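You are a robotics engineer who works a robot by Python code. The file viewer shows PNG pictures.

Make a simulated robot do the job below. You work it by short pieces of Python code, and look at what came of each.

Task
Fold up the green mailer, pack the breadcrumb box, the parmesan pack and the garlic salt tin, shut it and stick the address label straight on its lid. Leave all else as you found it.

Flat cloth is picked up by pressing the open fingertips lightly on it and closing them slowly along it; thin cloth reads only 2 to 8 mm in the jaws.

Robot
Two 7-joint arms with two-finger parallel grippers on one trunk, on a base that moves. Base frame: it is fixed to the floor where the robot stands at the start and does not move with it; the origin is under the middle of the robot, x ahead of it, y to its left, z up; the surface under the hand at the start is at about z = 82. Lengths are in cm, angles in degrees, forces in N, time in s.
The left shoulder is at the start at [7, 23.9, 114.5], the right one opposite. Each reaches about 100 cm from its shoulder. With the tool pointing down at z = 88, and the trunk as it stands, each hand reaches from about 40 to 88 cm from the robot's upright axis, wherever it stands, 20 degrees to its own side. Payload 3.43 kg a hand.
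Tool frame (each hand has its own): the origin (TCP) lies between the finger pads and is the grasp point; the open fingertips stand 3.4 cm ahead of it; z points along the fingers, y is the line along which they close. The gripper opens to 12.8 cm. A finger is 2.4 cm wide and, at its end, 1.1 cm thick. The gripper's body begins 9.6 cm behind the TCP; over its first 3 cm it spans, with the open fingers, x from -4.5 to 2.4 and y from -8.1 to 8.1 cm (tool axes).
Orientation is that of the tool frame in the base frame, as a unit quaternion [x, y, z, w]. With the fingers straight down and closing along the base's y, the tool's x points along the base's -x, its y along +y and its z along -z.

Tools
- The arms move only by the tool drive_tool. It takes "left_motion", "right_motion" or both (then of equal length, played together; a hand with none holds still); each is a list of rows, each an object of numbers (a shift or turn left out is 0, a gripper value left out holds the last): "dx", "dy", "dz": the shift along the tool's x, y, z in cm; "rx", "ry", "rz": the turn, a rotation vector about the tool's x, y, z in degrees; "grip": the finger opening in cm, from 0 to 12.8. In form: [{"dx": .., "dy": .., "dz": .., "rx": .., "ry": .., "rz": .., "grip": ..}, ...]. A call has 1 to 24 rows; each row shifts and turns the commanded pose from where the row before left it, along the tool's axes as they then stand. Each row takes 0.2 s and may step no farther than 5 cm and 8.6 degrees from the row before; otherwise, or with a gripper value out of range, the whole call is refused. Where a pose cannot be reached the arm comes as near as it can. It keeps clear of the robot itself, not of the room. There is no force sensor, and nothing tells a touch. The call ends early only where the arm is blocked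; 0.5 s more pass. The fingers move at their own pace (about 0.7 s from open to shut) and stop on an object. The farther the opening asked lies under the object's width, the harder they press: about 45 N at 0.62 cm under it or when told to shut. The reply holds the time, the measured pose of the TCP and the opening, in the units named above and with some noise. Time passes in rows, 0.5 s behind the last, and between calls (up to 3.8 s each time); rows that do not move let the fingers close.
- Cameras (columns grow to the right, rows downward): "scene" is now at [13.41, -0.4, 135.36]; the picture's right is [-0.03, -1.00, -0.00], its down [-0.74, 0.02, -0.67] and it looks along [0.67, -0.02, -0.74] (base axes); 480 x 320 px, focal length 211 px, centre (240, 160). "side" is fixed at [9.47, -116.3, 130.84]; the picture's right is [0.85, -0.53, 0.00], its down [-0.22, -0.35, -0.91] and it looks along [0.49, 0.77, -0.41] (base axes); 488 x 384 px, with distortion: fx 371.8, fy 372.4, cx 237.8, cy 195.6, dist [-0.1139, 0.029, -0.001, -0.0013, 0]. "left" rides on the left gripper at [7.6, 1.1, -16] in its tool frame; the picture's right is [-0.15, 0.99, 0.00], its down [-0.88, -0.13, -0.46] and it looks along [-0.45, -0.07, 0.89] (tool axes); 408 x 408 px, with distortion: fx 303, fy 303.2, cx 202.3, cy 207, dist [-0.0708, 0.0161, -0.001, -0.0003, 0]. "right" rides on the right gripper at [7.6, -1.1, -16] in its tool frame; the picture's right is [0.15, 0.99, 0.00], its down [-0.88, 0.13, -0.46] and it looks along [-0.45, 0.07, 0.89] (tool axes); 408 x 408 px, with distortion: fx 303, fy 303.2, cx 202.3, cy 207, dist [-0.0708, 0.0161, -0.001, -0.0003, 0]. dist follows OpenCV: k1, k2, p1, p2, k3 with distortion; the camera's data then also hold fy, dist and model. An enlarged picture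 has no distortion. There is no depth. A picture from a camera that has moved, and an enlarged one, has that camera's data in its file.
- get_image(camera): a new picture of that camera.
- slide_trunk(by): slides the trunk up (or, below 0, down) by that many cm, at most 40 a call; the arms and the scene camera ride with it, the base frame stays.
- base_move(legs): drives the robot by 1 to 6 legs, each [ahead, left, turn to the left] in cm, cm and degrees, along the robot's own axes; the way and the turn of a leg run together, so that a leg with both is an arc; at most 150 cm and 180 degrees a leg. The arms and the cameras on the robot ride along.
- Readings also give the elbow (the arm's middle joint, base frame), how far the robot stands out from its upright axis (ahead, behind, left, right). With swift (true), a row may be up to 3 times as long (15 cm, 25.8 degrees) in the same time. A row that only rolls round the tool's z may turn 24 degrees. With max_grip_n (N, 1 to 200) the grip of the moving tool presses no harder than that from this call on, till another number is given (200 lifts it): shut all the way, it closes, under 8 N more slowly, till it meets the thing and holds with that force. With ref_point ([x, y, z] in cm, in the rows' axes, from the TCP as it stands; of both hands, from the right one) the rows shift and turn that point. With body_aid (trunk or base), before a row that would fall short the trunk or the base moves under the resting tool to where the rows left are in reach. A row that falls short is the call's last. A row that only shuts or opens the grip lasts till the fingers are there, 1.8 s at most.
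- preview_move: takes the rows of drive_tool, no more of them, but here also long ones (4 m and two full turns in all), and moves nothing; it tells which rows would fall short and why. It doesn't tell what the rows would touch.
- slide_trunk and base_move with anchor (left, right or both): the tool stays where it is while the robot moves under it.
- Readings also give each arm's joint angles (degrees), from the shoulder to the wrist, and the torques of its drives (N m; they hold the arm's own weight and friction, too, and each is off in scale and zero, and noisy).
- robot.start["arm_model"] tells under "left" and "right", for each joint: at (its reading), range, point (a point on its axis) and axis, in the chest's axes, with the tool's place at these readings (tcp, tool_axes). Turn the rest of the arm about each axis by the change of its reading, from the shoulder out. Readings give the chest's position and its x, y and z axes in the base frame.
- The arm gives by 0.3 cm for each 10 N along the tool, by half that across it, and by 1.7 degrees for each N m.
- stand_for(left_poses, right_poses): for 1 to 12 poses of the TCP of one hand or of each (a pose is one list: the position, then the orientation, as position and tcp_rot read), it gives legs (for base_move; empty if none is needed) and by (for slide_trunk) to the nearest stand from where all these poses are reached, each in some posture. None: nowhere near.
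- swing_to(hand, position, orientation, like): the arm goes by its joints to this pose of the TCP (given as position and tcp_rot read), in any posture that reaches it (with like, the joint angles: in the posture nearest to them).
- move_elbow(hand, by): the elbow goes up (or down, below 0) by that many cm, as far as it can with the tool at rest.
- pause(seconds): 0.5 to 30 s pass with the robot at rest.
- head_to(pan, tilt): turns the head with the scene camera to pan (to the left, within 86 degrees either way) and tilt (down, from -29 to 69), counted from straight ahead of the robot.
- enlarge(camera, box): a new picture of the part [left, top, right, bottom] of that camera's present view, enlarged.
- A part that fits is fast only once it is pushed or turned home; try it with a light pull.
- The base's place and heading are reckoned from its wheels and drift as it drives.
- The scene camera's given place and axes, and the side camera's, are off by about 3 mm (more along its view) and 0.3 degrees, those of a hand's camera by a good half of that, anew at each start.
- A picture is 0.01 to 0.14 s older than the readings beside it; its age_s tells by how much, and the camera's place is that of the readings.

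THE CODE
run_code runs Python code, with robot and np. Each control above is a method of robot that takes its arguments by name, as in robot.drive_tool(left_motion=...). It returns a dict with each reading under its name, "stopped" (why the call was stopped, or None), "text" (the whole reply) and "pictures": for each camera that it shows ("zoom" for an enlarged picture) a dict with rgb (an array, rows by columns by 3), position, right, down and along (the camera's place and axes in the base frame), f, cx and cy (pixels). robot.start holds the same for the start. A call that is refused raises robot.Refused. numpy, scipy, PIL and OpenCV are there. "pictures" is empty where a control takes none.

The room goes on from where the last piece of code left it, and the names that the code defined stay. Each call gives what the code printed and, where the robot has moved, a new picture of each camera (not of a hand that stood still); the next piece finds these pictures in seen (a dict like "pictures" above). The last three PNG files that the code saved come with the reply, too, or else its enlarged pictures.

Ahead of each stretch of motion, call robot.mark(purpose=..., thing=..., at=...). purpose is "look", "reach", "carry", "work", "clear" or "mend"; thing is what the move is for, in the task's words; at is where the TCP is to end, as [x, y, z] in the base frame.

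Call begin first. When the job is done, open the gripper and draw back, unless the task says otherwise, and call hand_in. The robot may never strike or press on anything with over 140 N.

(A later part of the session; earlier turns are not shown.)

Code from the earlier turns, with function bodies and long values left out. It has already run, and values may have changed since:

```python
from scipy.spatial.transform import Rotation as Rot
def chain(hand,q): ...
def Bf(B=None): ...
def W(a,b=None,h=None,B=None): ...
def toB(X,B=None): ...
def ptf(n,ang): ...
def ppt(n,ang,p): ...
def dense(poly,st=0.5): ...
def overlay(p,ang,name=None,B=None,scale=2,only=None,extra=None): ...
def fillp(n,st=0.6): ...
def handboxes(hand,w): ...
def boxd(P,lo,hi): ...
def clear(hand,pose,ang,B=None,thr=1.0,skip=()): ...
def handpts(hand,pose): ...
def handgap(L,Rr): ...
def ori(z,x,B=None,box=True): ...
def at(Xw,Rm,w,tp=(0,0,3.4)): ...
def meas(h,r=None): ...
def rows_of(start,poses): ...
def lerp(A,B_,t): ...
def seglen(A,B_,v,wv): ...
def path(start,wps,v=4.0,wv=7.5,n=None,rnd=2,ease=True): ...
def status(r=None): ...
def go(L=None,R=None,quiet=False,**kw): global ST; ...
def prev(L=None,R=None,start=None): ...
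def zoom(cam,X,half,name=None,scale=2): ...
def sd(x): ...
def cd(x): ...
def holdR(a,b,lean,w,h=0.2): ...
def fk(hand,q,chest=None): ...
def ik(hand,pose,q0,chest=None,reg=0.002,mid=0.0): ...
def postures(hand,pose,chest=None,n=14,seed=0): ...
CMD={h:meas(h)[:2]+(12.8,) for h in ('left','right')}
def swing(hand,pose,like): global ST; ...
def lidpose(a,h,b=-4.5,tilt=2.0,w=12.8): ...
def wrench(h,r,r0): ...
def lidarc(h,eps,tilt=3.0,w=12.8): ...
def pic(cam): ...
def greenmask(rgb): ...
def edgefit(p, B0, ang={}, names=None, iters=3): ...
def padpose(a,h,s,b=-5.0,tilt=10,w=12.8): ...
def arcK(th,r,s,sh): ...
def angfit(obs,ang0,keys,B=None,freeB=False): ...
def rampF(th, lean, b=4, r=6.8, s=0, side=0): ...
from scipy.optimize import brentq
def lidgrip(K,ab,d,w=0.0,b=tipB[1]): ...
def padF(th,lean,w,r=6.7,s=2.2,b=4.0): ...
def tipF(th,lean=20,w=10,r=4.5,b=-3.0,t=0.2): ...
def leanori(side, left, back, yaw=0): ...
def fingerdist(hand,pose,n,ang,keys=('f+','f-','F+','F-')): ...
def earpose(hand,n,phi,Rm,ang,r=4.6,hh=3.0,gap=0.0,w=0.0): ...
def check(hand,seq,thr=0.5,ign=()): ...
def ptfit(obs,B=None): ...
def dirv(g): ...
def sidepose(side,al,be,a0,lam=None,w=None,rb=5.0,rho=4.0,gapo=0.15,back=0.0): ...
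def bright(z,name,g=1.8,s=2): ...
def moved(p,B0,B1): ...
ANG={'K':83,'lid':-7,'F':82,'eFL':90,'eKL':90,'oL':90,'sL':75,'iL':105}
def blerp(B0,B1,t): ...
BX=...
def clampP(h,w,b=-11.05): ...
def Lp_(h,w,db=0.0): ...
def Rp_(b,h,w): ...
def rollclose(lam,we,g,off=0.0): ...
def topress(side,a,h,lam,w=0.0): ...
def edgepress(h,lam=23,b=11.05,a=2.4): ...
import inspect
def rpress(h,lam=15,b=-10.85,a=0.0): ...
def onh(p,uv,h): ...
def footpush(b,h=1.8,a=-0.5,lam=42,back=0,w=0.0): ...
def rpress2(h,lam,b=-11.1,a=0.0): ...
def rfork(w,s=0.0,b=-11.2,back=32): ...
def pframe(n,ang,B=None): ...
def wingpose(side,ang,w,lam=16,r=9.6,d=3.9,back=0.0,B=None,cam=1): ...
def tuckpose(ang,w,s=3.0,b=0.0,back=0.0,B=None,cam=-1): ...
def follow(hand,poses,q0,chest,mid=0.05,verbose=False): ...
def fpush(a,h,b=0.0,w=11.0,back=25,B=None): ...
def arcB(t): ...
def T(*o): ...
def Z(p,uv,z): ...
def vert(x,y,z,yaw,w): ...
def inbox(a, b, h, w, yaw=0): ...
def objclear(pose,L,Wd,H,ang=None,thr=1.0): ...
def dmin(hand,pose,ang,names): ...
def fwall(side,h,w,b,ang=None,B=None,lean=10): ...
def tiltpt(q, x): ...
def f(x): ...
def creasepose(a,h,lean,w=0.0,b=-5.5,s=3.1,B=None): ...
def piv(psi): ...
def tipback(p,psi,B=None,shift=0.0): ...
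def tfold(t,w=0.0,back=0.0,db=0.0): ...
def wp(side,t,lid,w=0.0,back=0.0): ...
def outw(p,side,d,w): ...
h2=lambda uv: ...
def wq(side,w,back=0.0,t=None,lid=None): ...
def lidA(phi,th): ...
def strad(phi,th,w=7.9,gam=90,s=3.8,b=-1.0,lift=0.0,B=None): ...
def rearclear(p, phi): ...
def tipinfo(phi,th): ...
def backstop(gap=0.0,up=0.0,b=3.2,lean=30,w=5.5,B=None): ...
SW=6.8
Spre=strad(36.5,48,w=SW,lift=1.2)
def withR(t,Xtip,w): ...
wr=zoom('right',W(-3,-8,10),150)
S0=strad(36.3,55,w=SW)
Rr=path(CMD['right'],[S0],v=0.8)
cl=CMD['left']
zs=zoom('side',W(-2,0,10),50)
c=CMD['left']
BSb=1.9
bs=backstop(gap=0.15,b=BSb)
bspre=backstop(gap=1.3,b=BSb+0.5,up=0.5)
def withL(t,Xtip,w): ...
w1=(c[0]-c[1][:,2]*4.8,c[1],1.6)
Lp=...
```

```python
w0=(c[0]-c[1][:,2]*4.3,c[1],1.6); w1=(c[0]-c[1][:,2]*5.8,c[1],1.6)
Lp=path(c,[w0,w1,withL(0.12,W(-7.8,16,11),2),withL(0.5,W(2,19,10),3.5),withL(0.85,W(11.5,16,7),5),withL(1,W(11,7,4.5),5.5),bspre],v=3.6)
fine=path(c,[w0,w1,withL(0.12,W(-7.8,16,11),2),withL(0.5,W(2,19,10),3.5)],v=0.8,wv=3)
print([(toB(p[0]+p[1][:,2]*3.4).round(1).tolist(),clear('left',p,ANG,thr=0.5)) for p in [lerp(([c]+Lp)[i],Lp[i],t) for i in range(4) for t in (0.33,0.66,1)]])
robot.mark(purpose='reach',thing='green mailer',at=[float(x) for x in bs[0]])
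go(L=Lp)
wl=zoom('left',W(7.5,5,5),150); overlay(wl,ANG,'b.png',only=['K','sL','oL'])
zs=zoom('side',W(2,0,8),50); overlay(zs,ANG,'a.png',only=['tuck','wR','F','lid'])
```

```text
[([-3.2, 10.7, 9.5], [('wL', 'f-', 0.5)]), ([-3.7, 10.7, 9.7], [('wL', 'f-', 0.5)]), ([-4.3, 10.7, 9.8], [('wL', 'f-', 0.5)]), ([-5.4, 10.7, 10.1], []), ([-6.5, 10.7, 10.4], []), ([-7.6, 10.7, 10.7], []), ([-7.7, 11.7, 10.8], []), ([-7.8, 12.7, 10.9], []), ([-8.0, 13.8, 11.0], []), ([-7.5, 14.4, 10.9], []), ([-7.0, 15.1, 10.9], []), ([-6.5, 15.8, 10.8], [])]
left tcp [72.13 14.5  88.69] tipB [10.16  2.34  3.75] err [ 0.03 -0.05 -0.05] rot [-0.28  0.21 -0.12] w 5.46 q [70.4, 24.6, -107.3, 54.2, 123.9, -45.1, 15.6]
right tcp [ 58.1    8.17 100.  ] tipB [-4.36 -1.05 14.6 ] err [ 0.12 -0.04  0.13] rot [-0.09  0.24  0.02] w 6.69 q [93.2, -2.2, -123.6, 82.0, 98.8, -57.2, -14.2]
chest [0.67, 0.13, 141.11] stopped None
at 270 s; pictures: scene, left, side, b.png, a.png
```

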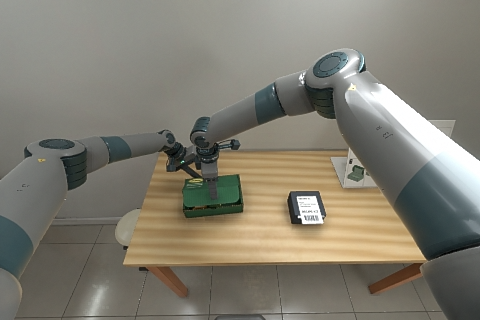

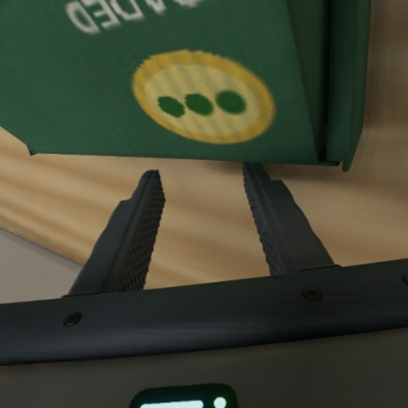

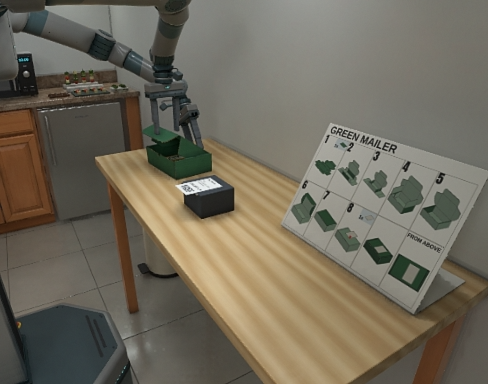

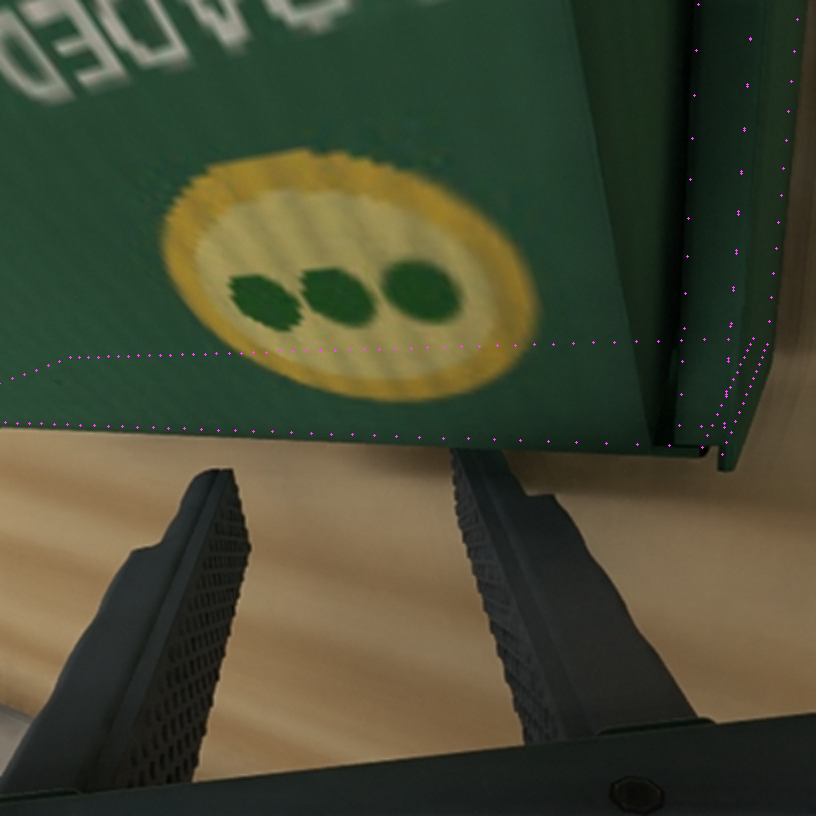

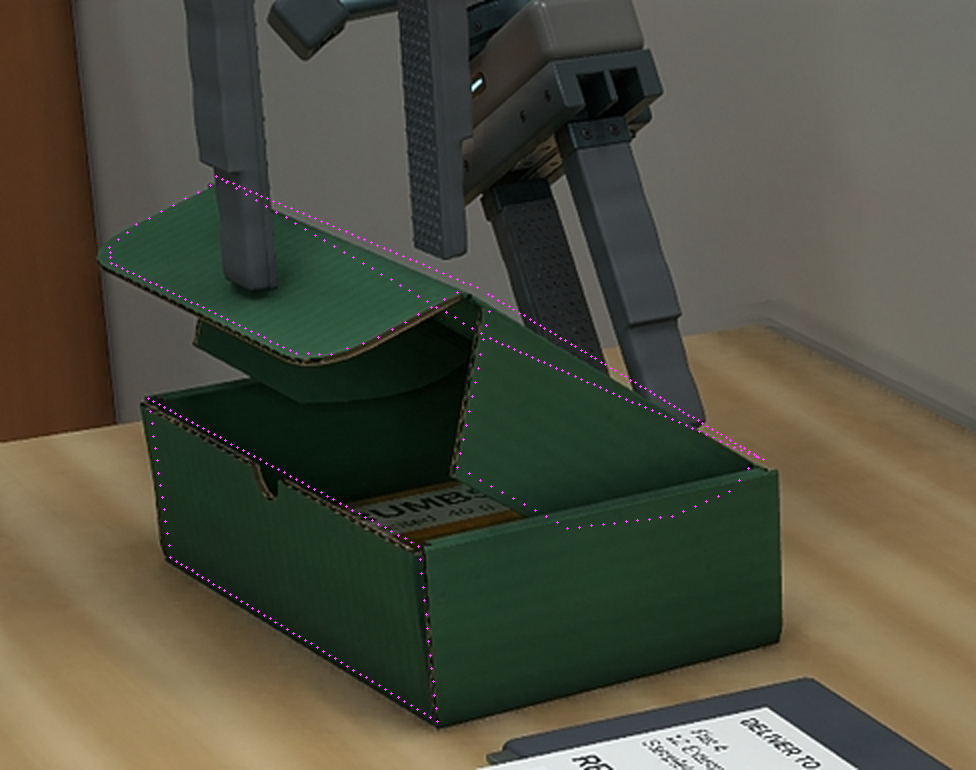

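```python
def strad2(phi,th,cl=0.35,w=SW,s=3.8):
    g=90
    if rearclear(strad(phi,th,w=w,s=s),phi)[0]<cl: g=brentq(lambda g_:rearclear(strad(phi,th,w=w,gam=g_,s=s),phi)[0]-cl+1e-3,50,90)
    return strad(phi,th,w=w,gam=g,s=s),g
sts=[(36.3,55),(36.3,55),(36,60),(35.6,68),(35.2,76),(34.6,84),(34,91),(33.4,97),(33,101.5),(32.8,103.5)]
Rr=[strad2(p,t)[0] for p,t in sts]; print([round(strad2(p,t)[1]) for p,t in sts],rearclear(Rr[-1],32.8),tipinfo(32.8,103.5))
bs=backstop(gap=0.08,b=BSb)
Lp=[lerp(CMD['left'],bs,0.6),bs]
print([round(handgap(bs,p)[0],1) for p in Rr])
r=prev(L=Lp,R=Rr)
if 'every row' in r['text']:
    robot.mark(purpose='work',thing='green mailer',at=[float(x) for x in Rr[-1][0]])
    go(L=Lp,R=Rr)
A=lidA(32.8,103.5)
zs=zoom('side',W(0,0,8),46); overlay(zs,A,'a.png',only=['tuck','wR','F','lid'])
wr=zoom('right',W(-6,-8,9),110); overlay(wr,A,'b.png',only=['F','tuck'])
zc=zoom('scene',W(-3,0,9),42,'c.png')
```

```text
[90, 90, 90, 90, 88, 86, 85, 85, 85, 85] (0.35, 8.4) (array([-6.89,  9.02]), 14.55)
[6.1, 6.1, 6.1, 5.8, 5.8, 5.8, 5.6, 5.3, 4.9, 4.8]
every row is in reach
left tcp [71.21 13.84 88.13] tipB [9.22 1.76 3.19] err [ 0.29 -0.1  -0.11] rot [-0.17 -0.34  0.03] w 5.44 q [70.7, 25.4, -109.0, 57.7, 123.2, -42.0, 17.8]
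right tcp [59.21  8.5  96.94] tipB [-2.93 -0.82 11.55] err [-0.19  0.17 -0.05] rot [-0.19  0.55  0.42] w 6.76 q [90.0, -2.7, -124.3, 80.9, 90.3, -55.2, -10.2]
chest [0.63, 0.15, 141.14] stopped None
at 272 s; pictures: scene, right, left, side, a.png, b.png, c.png
```

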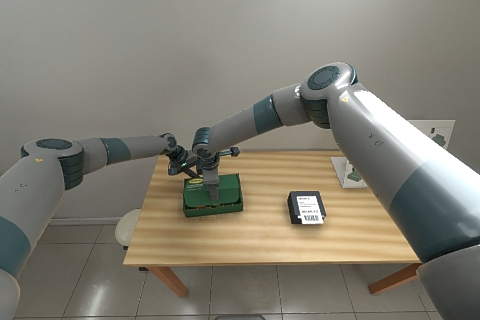

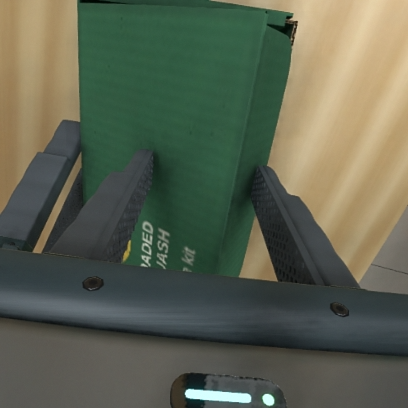

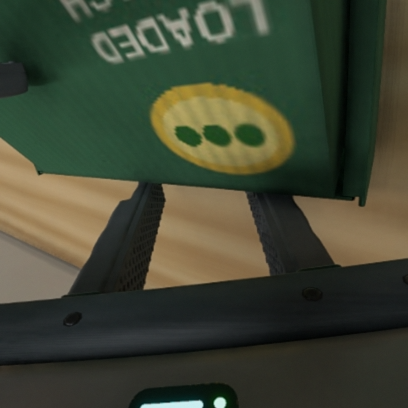

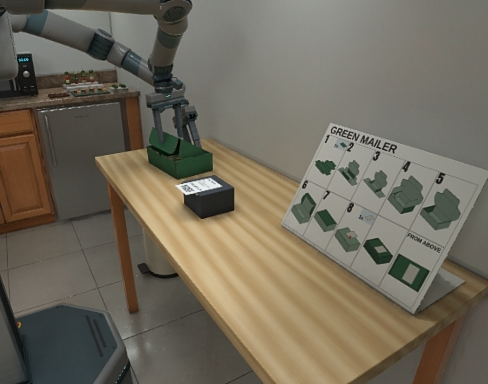

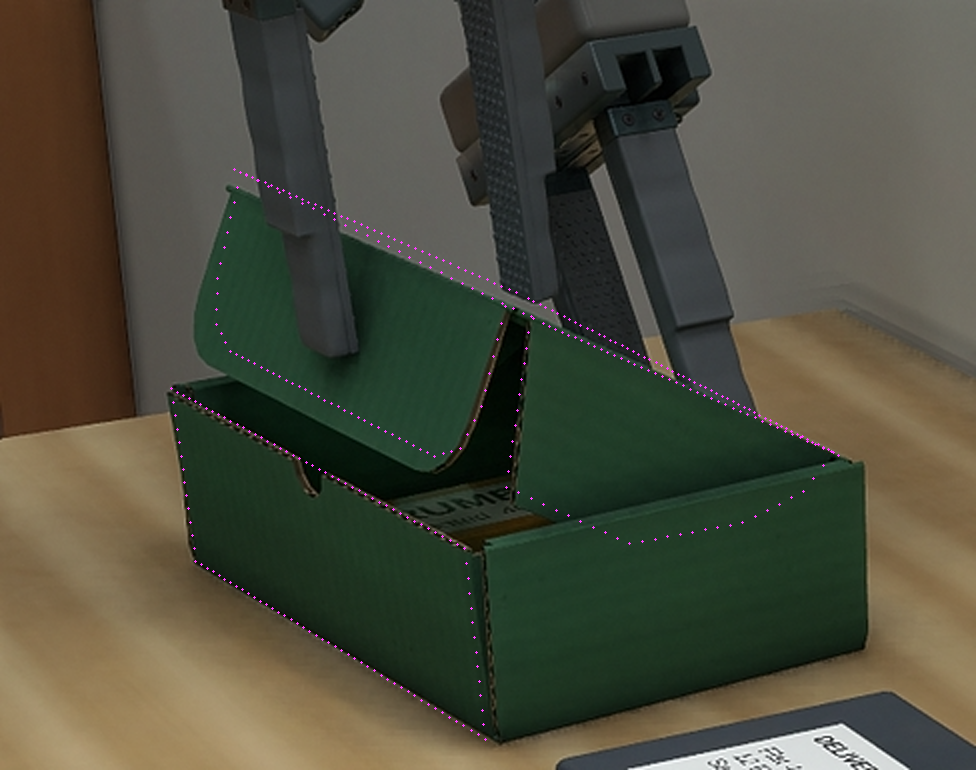

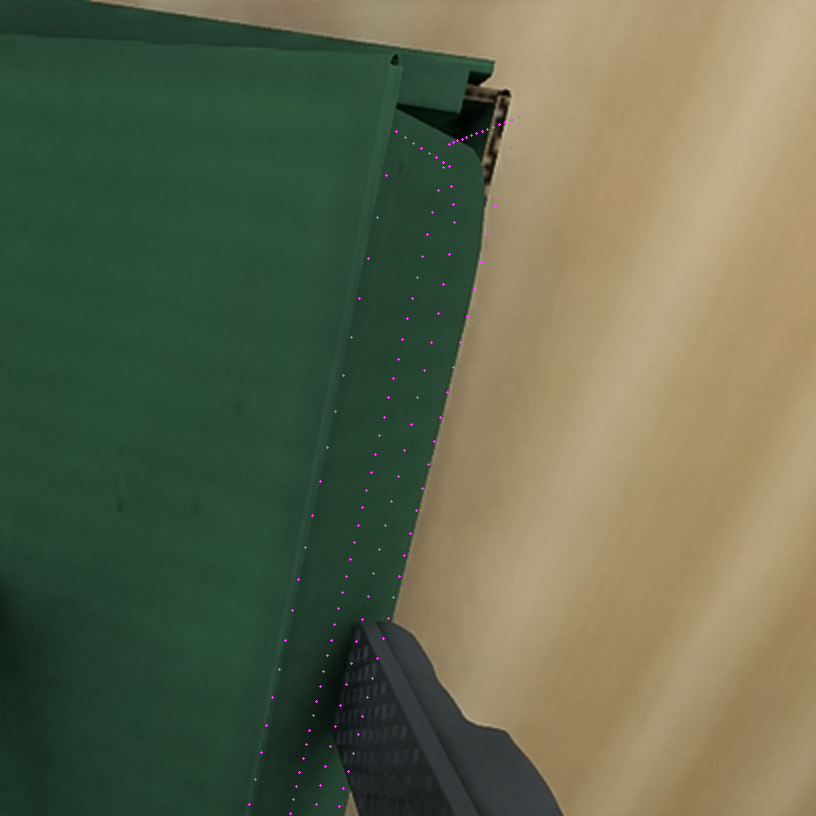

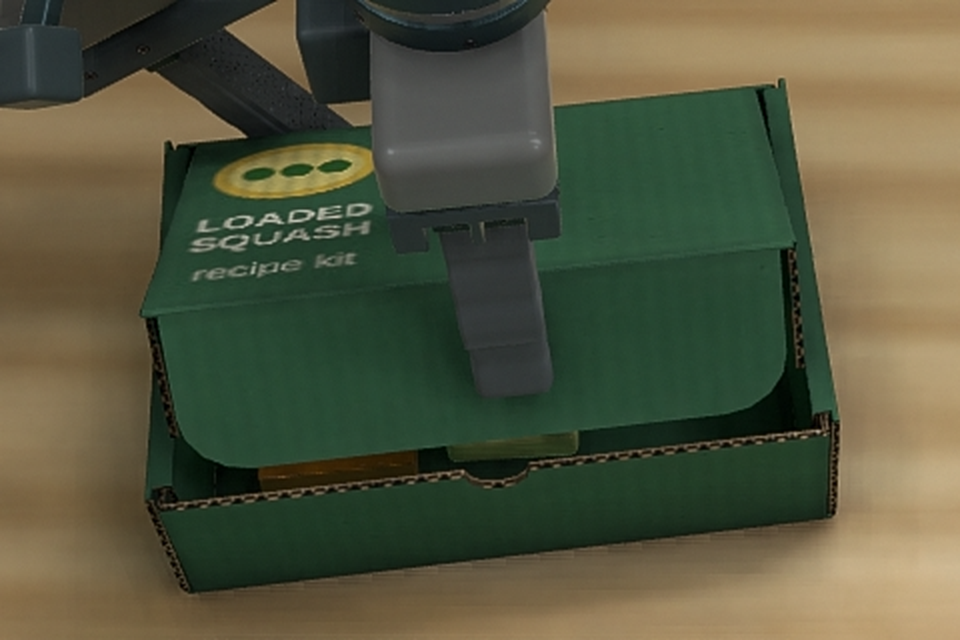

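```python
obs=[(zc,'base',(-7.55,11.7),(186,594)),(zc,'base',(-7.55,-11.7),(836,517)),(zs,'base',(-7.55,11.7),(192,560)),(zs,'base',(-7.55,-11.7),(500,743)),(zs,'base',(7.55,-11.7),(867,646)),
 (zs,'tuck',(35.05,7.8),(212,366)),(zs,'tuck',(35.05,-7.8),(424,470)),(zs,'lid',(28.85,10.5),(231,188)),(zs,'lid',(28.85,-10.5),(512,309)),
 (zc,'lid',(28.85,10.5),(141,314)),(zc,'lid',(28.85,-10.5),(795,244)),(zc,'tuck',(35.05,7.8),(243,468)),(zc,'tuck',(35.05,-7.8),(735,412)),
 (wr,'lid',(28.85,-10.5),(396,62)),(wr,'tuck',(35.05,-7.8),(478,250)),(wr,'F',(-14.25,-11.3),(506,96)),(zc,'F',(-14.25,11.3),(160,506)),(zc,'F',(-14.25,-11.3),(828,432)),(zs,'F',(-14.25,11.3),(174,396)),(zs,'F',(-14.25,-11.3),(478,553))]
A,Bn=angfit([(p,n,q,h2(uv)) for p,n,q,uv in obs],A,['lid','tuck','F'],freeB=True); print(Bn)
Hh=ppt('lid',A,[14.3,0,0.1]); print('tip radius',np.linalg.norm(ppt('tuck',A,[35.05,0,-0.03])-Hh),'wall',np.linalg.norm(ppt('F',A,[-14.25,0,0.23])-Hh))
pm=meas('right'); Pf=toB(pm[0]+pm[1]@np.array([0,SW/2,3.4]),Bn) if 'B' in inspect.signature(toB).parameters else None
Rt,tt=ptf('tuck',A); print('finger on tuck (s,b,n)',((Pf-tt)@Rt-[28.85,0,0.1]).round(2))
```

```text
{'K': 89.5, 'lid': 59.7, 'F': 87.8, 'eFL': 90, 'eKL': 90, 'oL': 90, 'sL': 93, 'iL': 87, 'eFR': 92, 'eKR': 92, 'oR': 90, 'sR': 93, 'iR': 87, 'tuck': 95.3, 'wL': 90, 'wR': 90} res [ 0.31  0.33  0.37  0.41  0.09  0.01  0.13 -0.02  0.3  -0.04  0.12 -0.17
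  0.02 -0.13  0.13 -0.18  0.47 -0.09  0.45  0.12  0.39  0.18  0.85  0.08
 -0.    0.23 -0.03  0.25 -0.31  1.63 -0.14  0.09  0.33  0.21  0.38  0.18
  0.11 -0.22  0.05 -0.19]
{'x': 62.61620066113112, 'y': 9.477572368392213, 'yaw': 5.7289542280619195}
tip radius 15.40326994979065 wall 15.09099173170645
finger on tuck (s,b,n) [ 3.52 -0.62 -0.1 ]
at 272 s; pictures: none, as the robot has not moved
```

```python
BX.update(Bn); ANG.update(A)
c=CMD['right']; nin=Bf()[1]@np.array([sd(68),0,-cd(68)])
Rr=[(c[0]+nin*d,c[1],c[2]) for d in (0.35,0.68)]
robot.mark(purpose='work',thing='green mailer',at=[float(x) for x in Rr[-1][0]])
go(R=Rr)
A=dict(ANG,tuck=104)
zs=zoom('side',W(0,0,8),46); overlay(zs,A,'a.png',only=['tuck','F'])
wr=zoom('right',W(-6,-8,9),110); overlay(wr,A,'b.png',only=['F','tuck'])
zc=zoom('scene',W(-3,0,9),42); overlay(zc,A,'c.png',only=['F','tuck'])
```

```text
left tcp [71.21 13.84 88.13] tipB [8.98 1.77 3.19] err [ 0.29 -0.1  -0.11] rot [-0.17 -0.31  0.14] w 5.44 q [70.7, 25.5, -108.9, 57.7, 123.2, -42.0, 17.8]
right tcp [60.06  8.48 96.69] tipB [-2.37 -0.74 11.3 ] err [ 0.03  0.08 -0.05] rot [-0.11  0.8   0.26] w 6.76 q [89.4, -2.8, -124.1, 79.3, 90.7, -55.4, -11.6]
chest [0.64, 0.15, 141.14] stopped None
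at 273 s; pictures: scene, right, side, a.png, b.png, c.png
```

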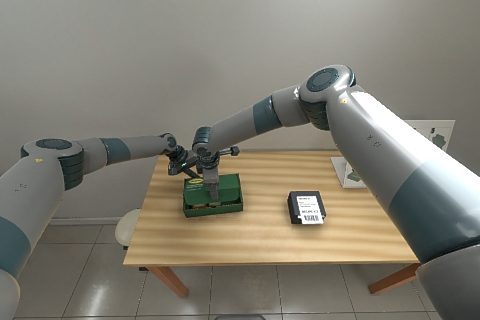

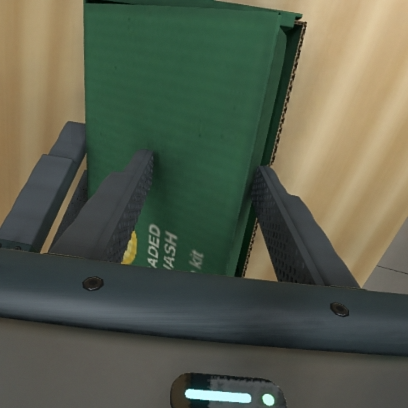

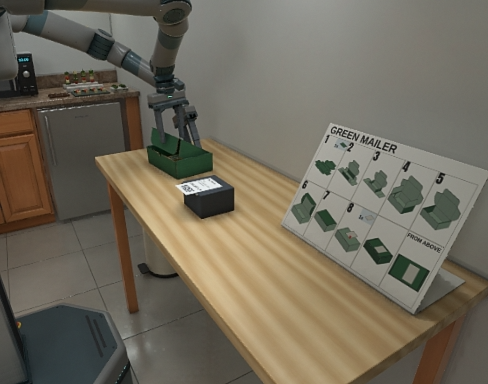

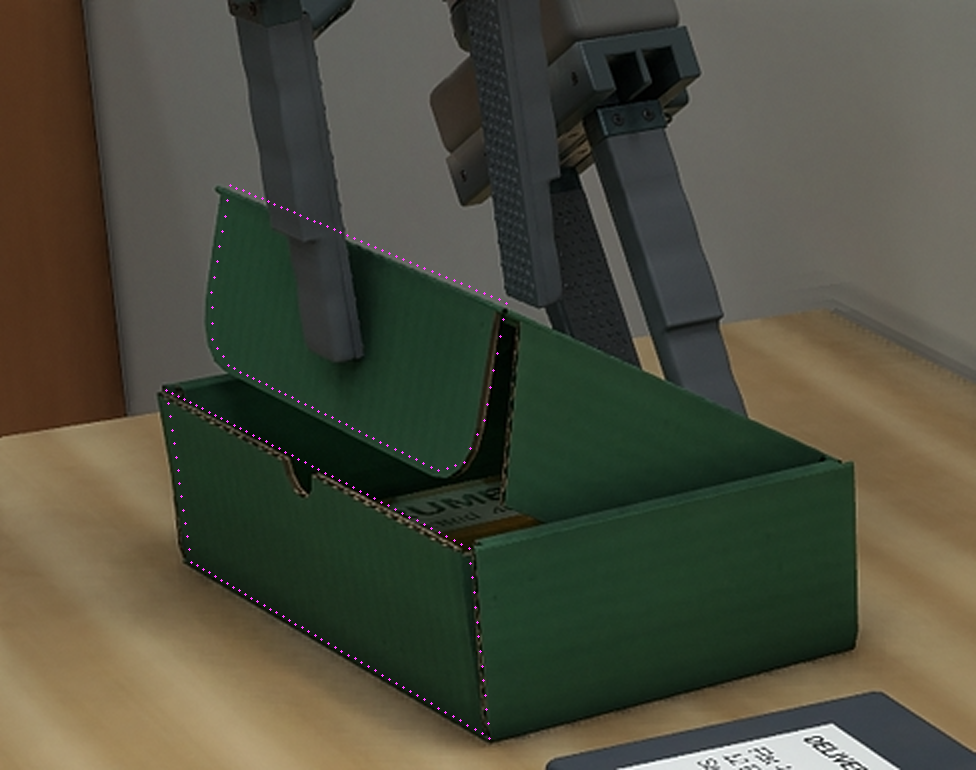

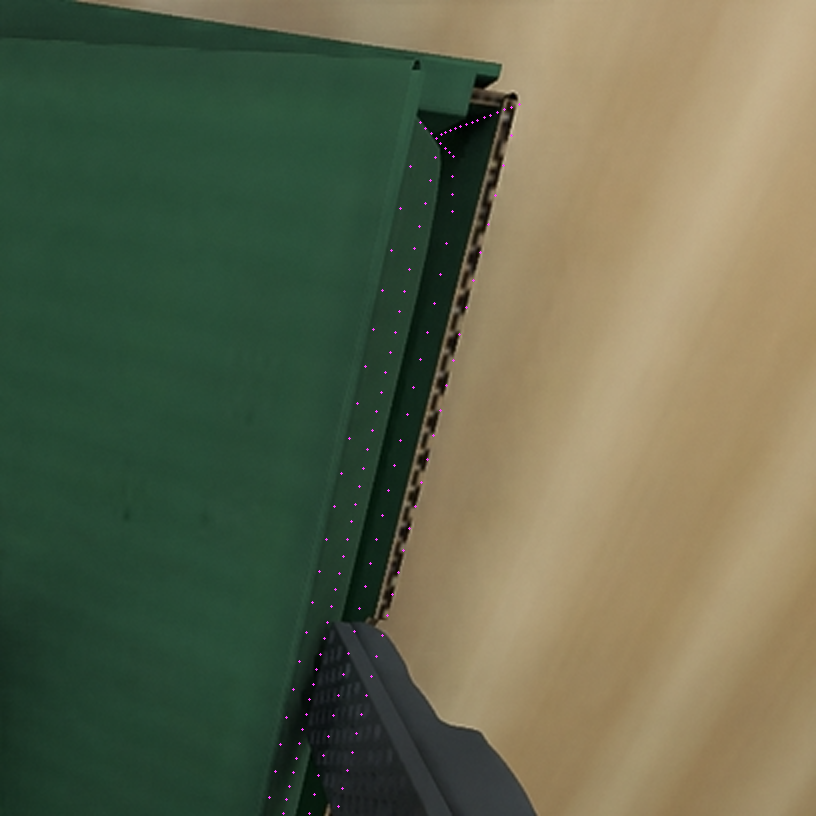

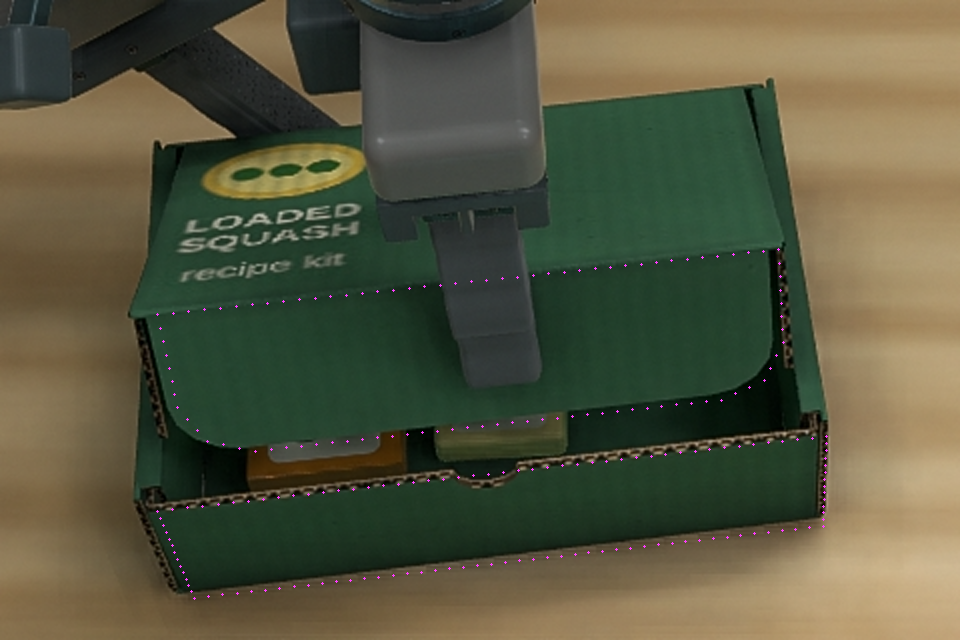

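```python
ANG.update(tuck=105)
Hw=W(ppt('lid',ANG,[14.3,0,0.1])); axb=Bf()[1][:,1]
def hrot(p,deg,w=None):
    D=Rot.from_rotvec(-axb*np.radians(deg)).as_matrix(); return (Hw+D@(p[0]-Hw),D@p[1],p[2] if w is None else w)
c=CMD['right']; print(rearclear(meas('right'),30.8))
Rr=[hrot(c,d) for d in (1.5,4.5,7.5,10,11)]
print(toB(Rr[-1][0]+Rr[-1][1]@np.array([0,SW/2+1.1,3.4])),handgap(CMD['left'],Rr[-1]))
robot.mark(purpose='work',thing='green mailer',at=[float(x) for x in Rr[-1][0]])
go(R=Rr)
A=dict(ANG,lid=ANG['lid']+11)
zs=zoom('side',W(0,0,7),42); overlay(zs,A,'a.png',only=['tuck','F'])
wr=zoom('right',W(-6,-8,8),110,'b.png')
zc=zoom('scene',W(-3,0,8),42,'c.png')
```

```text
(0.5, 8.0)
[-7.34 -0.76  8.12] (6.113492763889019, 'f-')
left tcp [71.2  13.88 88.13] tipB [8.98 1.8  3.2 ] err [ 0.28 -0.06 -0.11] rot [-0.39 -0.4   0.28] w 5.46 q [70.6, 25.4, -108.9, 57.6, 123.2, -41.9, 17.8]
right tcp [58.69  8.32 94.73] tipB [-3.08 -0.77  9.46] err [-0.05  0.05  0.08] rot [-0.19  0.3   0.38] w 6.75 q [88.6, -2.7, -127.4, 89.0, 68.6, -53.6, 9.5]
chest [0.65, 0.15, 141.25] stopped None
at 274 s; pictures: scene, right, side, a.png, b.png, c.png
```

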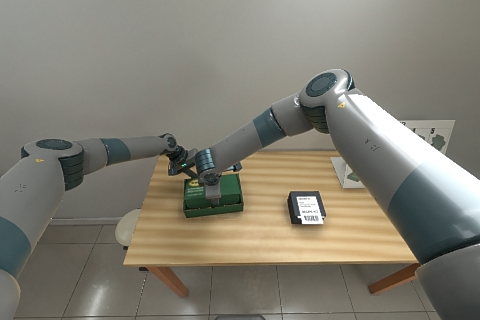

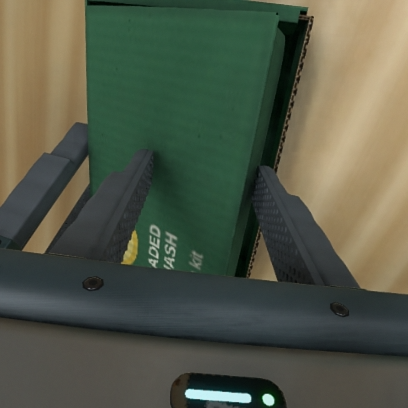

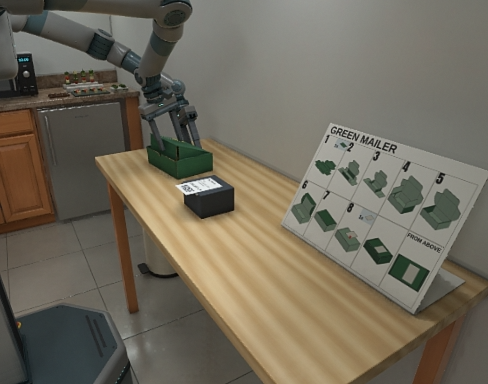

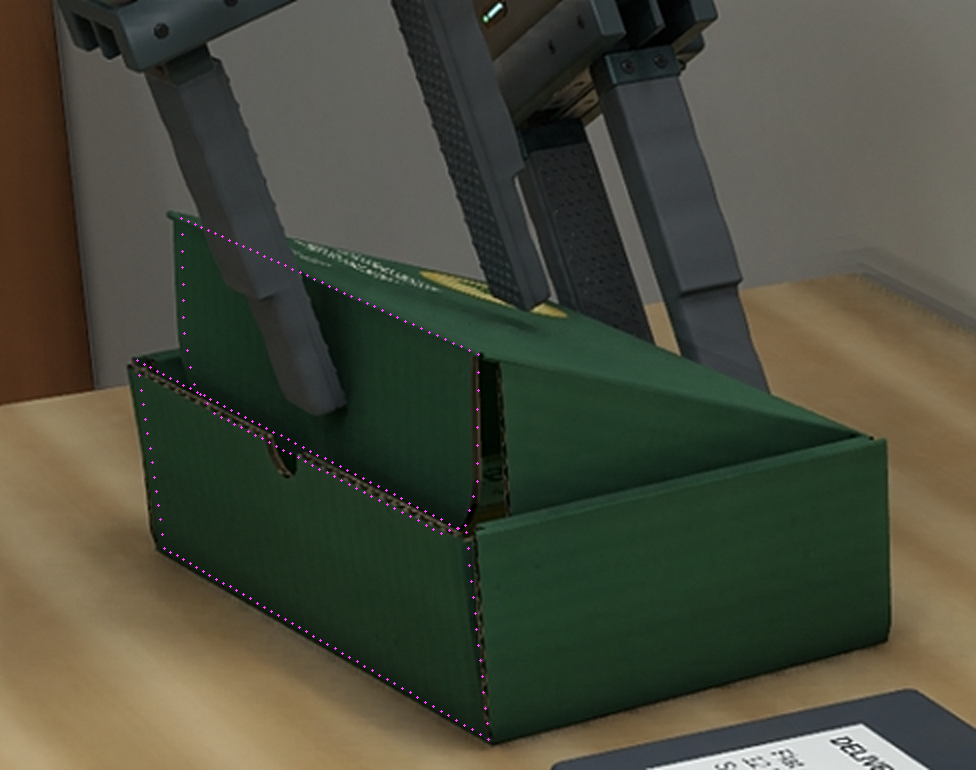

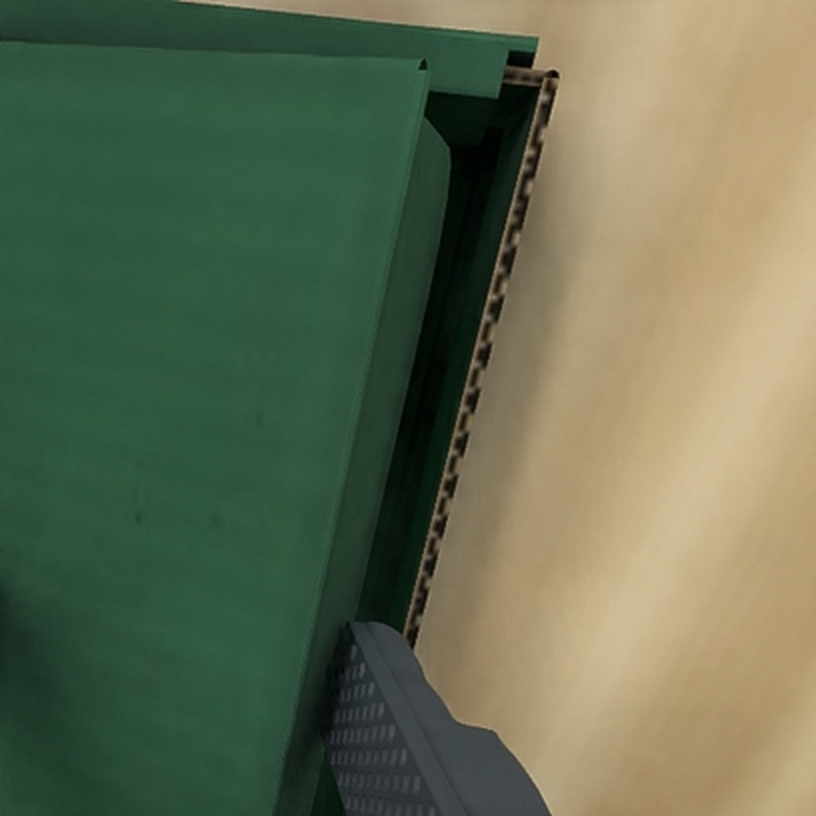

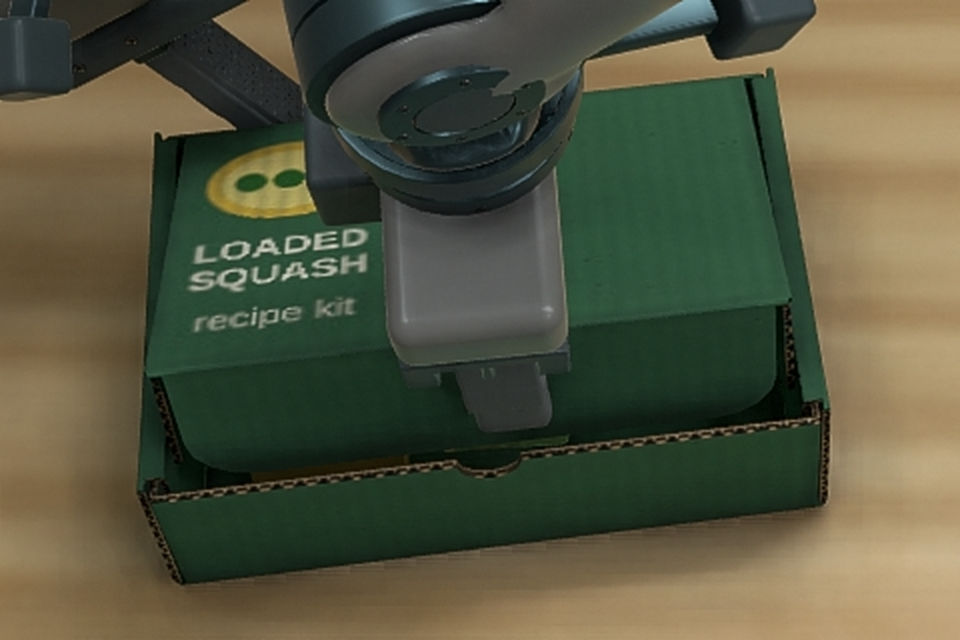

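```python
c=CMD['right']; Pr=toB(c[0]+c[1]@np.array([0,-SW/2,3.4])); Hh=ppt('lid',ANG,[14.3,0,0.1]); print(Pr,rearclear(c,19.8),np.degrees(np.arcsin(-c[1][2,2])))
rr=rearclear(c,19.8)[1]; bb=Pr[1]
def lidpush(phi,w,gam,r=None,b=None):
    r=r or rr; X=Hh+np.array([-r*cd(phi)+0.13*sd(phi),bb if b is None else b,r*sd(phi)+0.13*cd(phi)])
    return at(W(X),ori([cd(gam),0,-sd(gam)],[0,-1,0]),w,(0,-w/2,3.4))
stp=[(20.5,6.8,77),(18.6,6.8,80),(17.6,7.3,82),(16.8,7.9,84),(16,8.5,85.5),(15,9.1,87),(13,9.6,88),(9.5,9.6,88),(6,9.6,88),(3,9.6,88),(1.0,9.6,88)]
Rr=[lidpush(*x) for x in stp]
for x,p in zip(stp,Rr): print(x,toB(p[0]+p[1]@np.array([0,p[2]/2,3.4])).round(1),clear('right',p,dict(ANG,lid=90.5-x[0],tuck=98),thr=0.6,skip=('lid','tuck')),round(handgap(CMD['left'],p)[0],1))
r=prev(R=Rr)
```

```text
[ 0.24 -0.87 10.34] (0.6, 8.0) 73.65205355629239
(20.5, 6.8, 77) [-6.6 -0.9  8.3] [] 6.1
(18.6, 6.8, 80) [-6.7 -0.9  8.4] [] 5.5
(17.6, 7.3, 82) [-7.3 -0.9  8.5] [] 5.3
(16.8, 7.9, 84) [-8.  -0.9  8.6] [] 5.2
(16, 8.5, 85.5) [-8.6 -0.9  8.6] [] 5.1
(15, 9.1, 87) [-9.3 -0.9  8.7] [] 5.1
(13, 9.6, 88) [-9.9 -0.9  8.5] [] 5.2
(9.5, 9.6, 88) [-10.   -0.9   8.1] [] 5.2
(6, 9.6, 88) [-10.   -0.9   7.6] [] 5.2
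(3, 9.6, 88) [-10.1  -0.9   7.2] [] 5.3
(1.0, 9.6, 88) [-10.1  -0.9   6.9] [] 5.3
every row is in reach
at 274 s; pictures: scene, side
```

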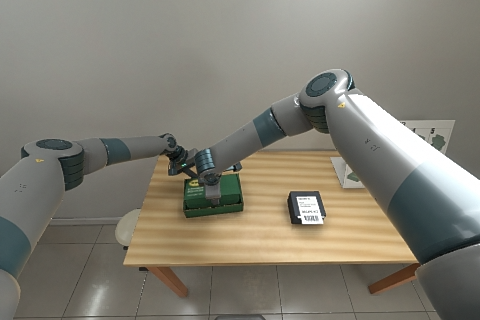

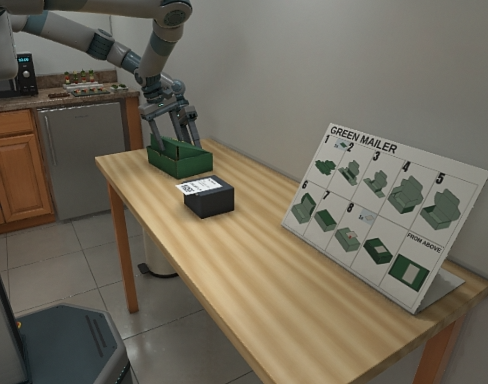

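```python
robot.mark(purpose='work',thing='green mailer',at=[float(x) for x in Rr[-1][0]])
go(R=Rr[:8])
zs=zoom('side',W(0,0,6),40,'a.png')
wr=zoom('right',W(-6,-8,8),110,'b.png')
zc=zoom('scene',W(-3,0,8),42,'c.png')
```

```text
left tcp [70.96 14.02 88.06] tipB [8.74 1.97 3.12] err [ 0.04  0.08 -0.18] rot [-0.29 -0.13 -0.03] w 5.46 q [70.5, 25.4, -108.9, 57.7, 123.2, -42.1, 17.6]
right tcp [57.79  8.22 93.95] tipB [-4.78 -0.78  8.55] err [0.34 0.13 0.32] rot [-0.08 -0.44  0.27] w 9.58 q [85.3, -1.9, -122.7, 79.7, 87.9, -56.6, -11.5]
chest [0.69, 0.14, 141.25] stopped None
at 276 s; pictures: scene, right, side, a.png, b.png, c.png
```

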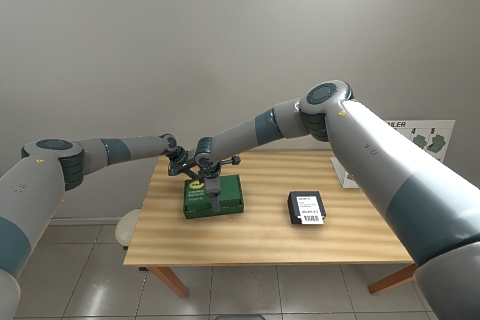

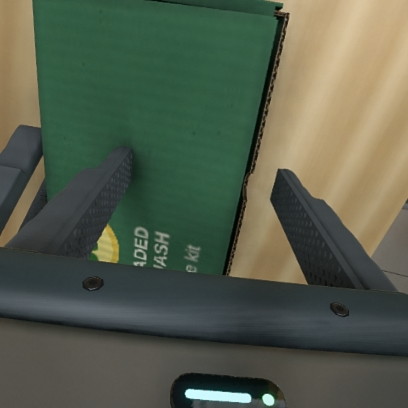

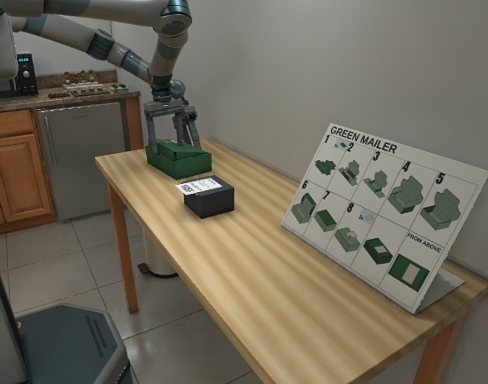

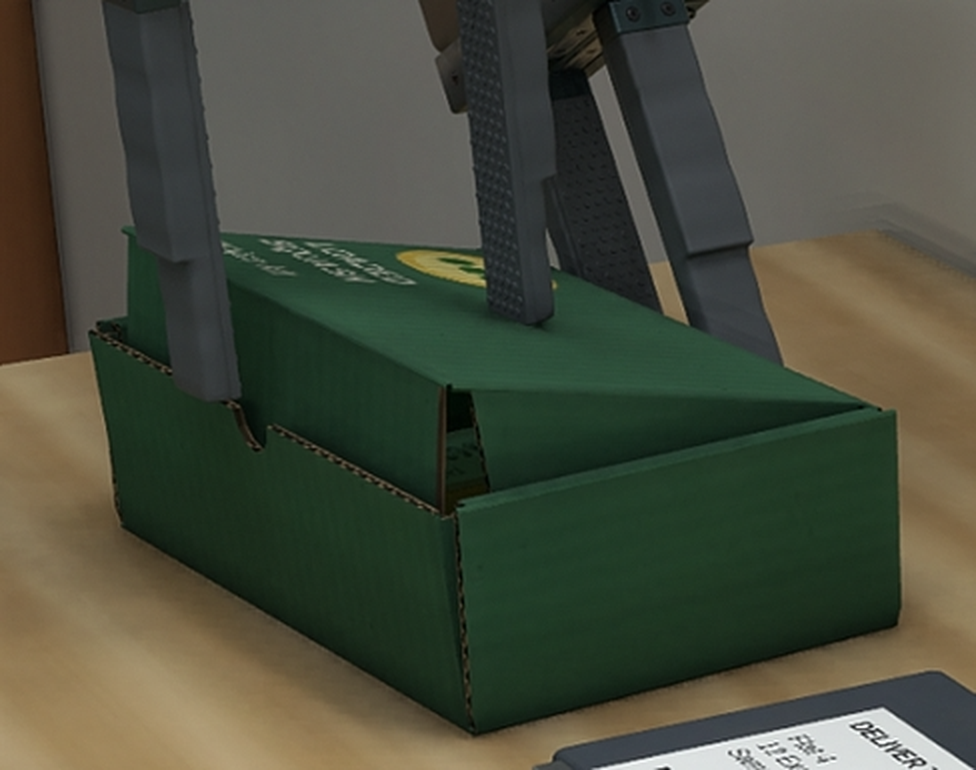

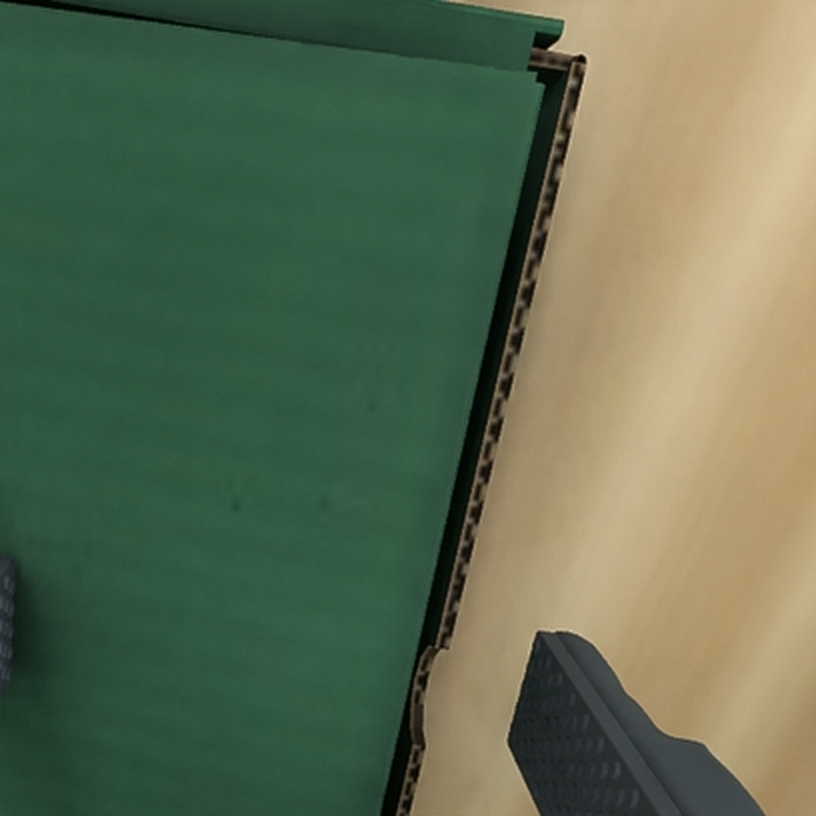

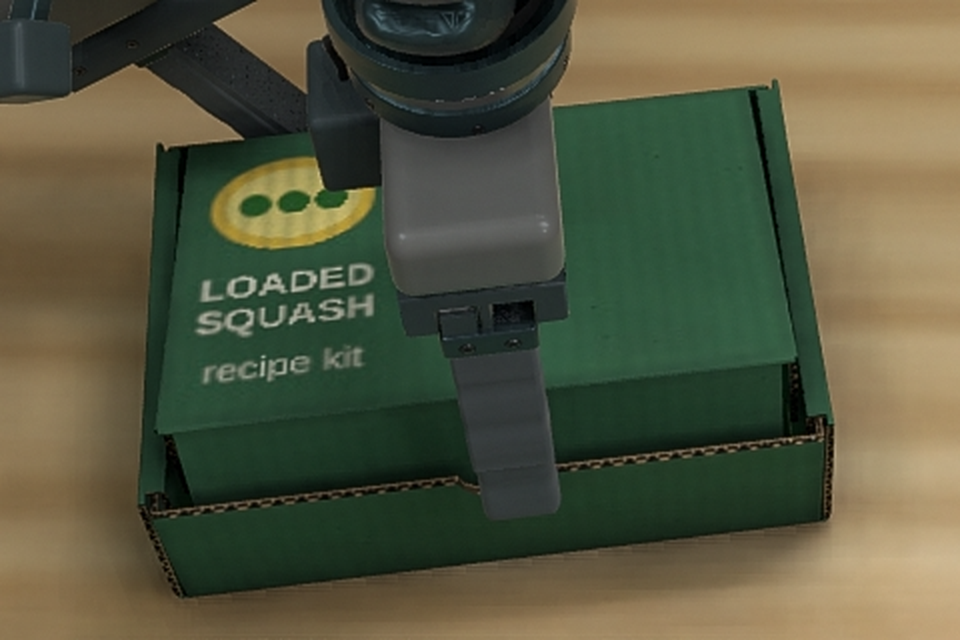

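```python
Rr=[lidpush(p,9.6,88) for p in (7,3.5,0.5,-2,-3.5)]
robot.mark(purpose='work',thing='green mailer',at=[float(x) for x in Rr[-1][0]])
go(R=Rr)
zs=zoom('side',W(0,0,5),38,'a.png')
wl=zoom('left',W(3,10,7),150,'b.png')
zc=zoom('scene',W(-1,0,7),40,'c.png')
```

```text
left tcp [70.97 13.94 88.11] tipB [8.74 1.89 3.17] err [ 0.05 -0.   -0.13] rot [-0.29 -0.27 -0.11] w 5.46 q [70.5, 25.4, -108.9, 57.6, 123.2, -42.1, 17.6]
right tcp [57.49  8.04 92.1 ] tipB [-5.1  -0.93  6.7 ] err [ 0.16 -0.03  0.28] rot [-0.08 -0.44  0.27] w 9.56 q [83.4, -2.3, -123.3, 78.3, 86.7, -56.0, -11.6]
chest [0.6, 0.11, 141.26] stopped None
at 277 s; pictures: scene, right, side, a.png, b.png, c.png
```

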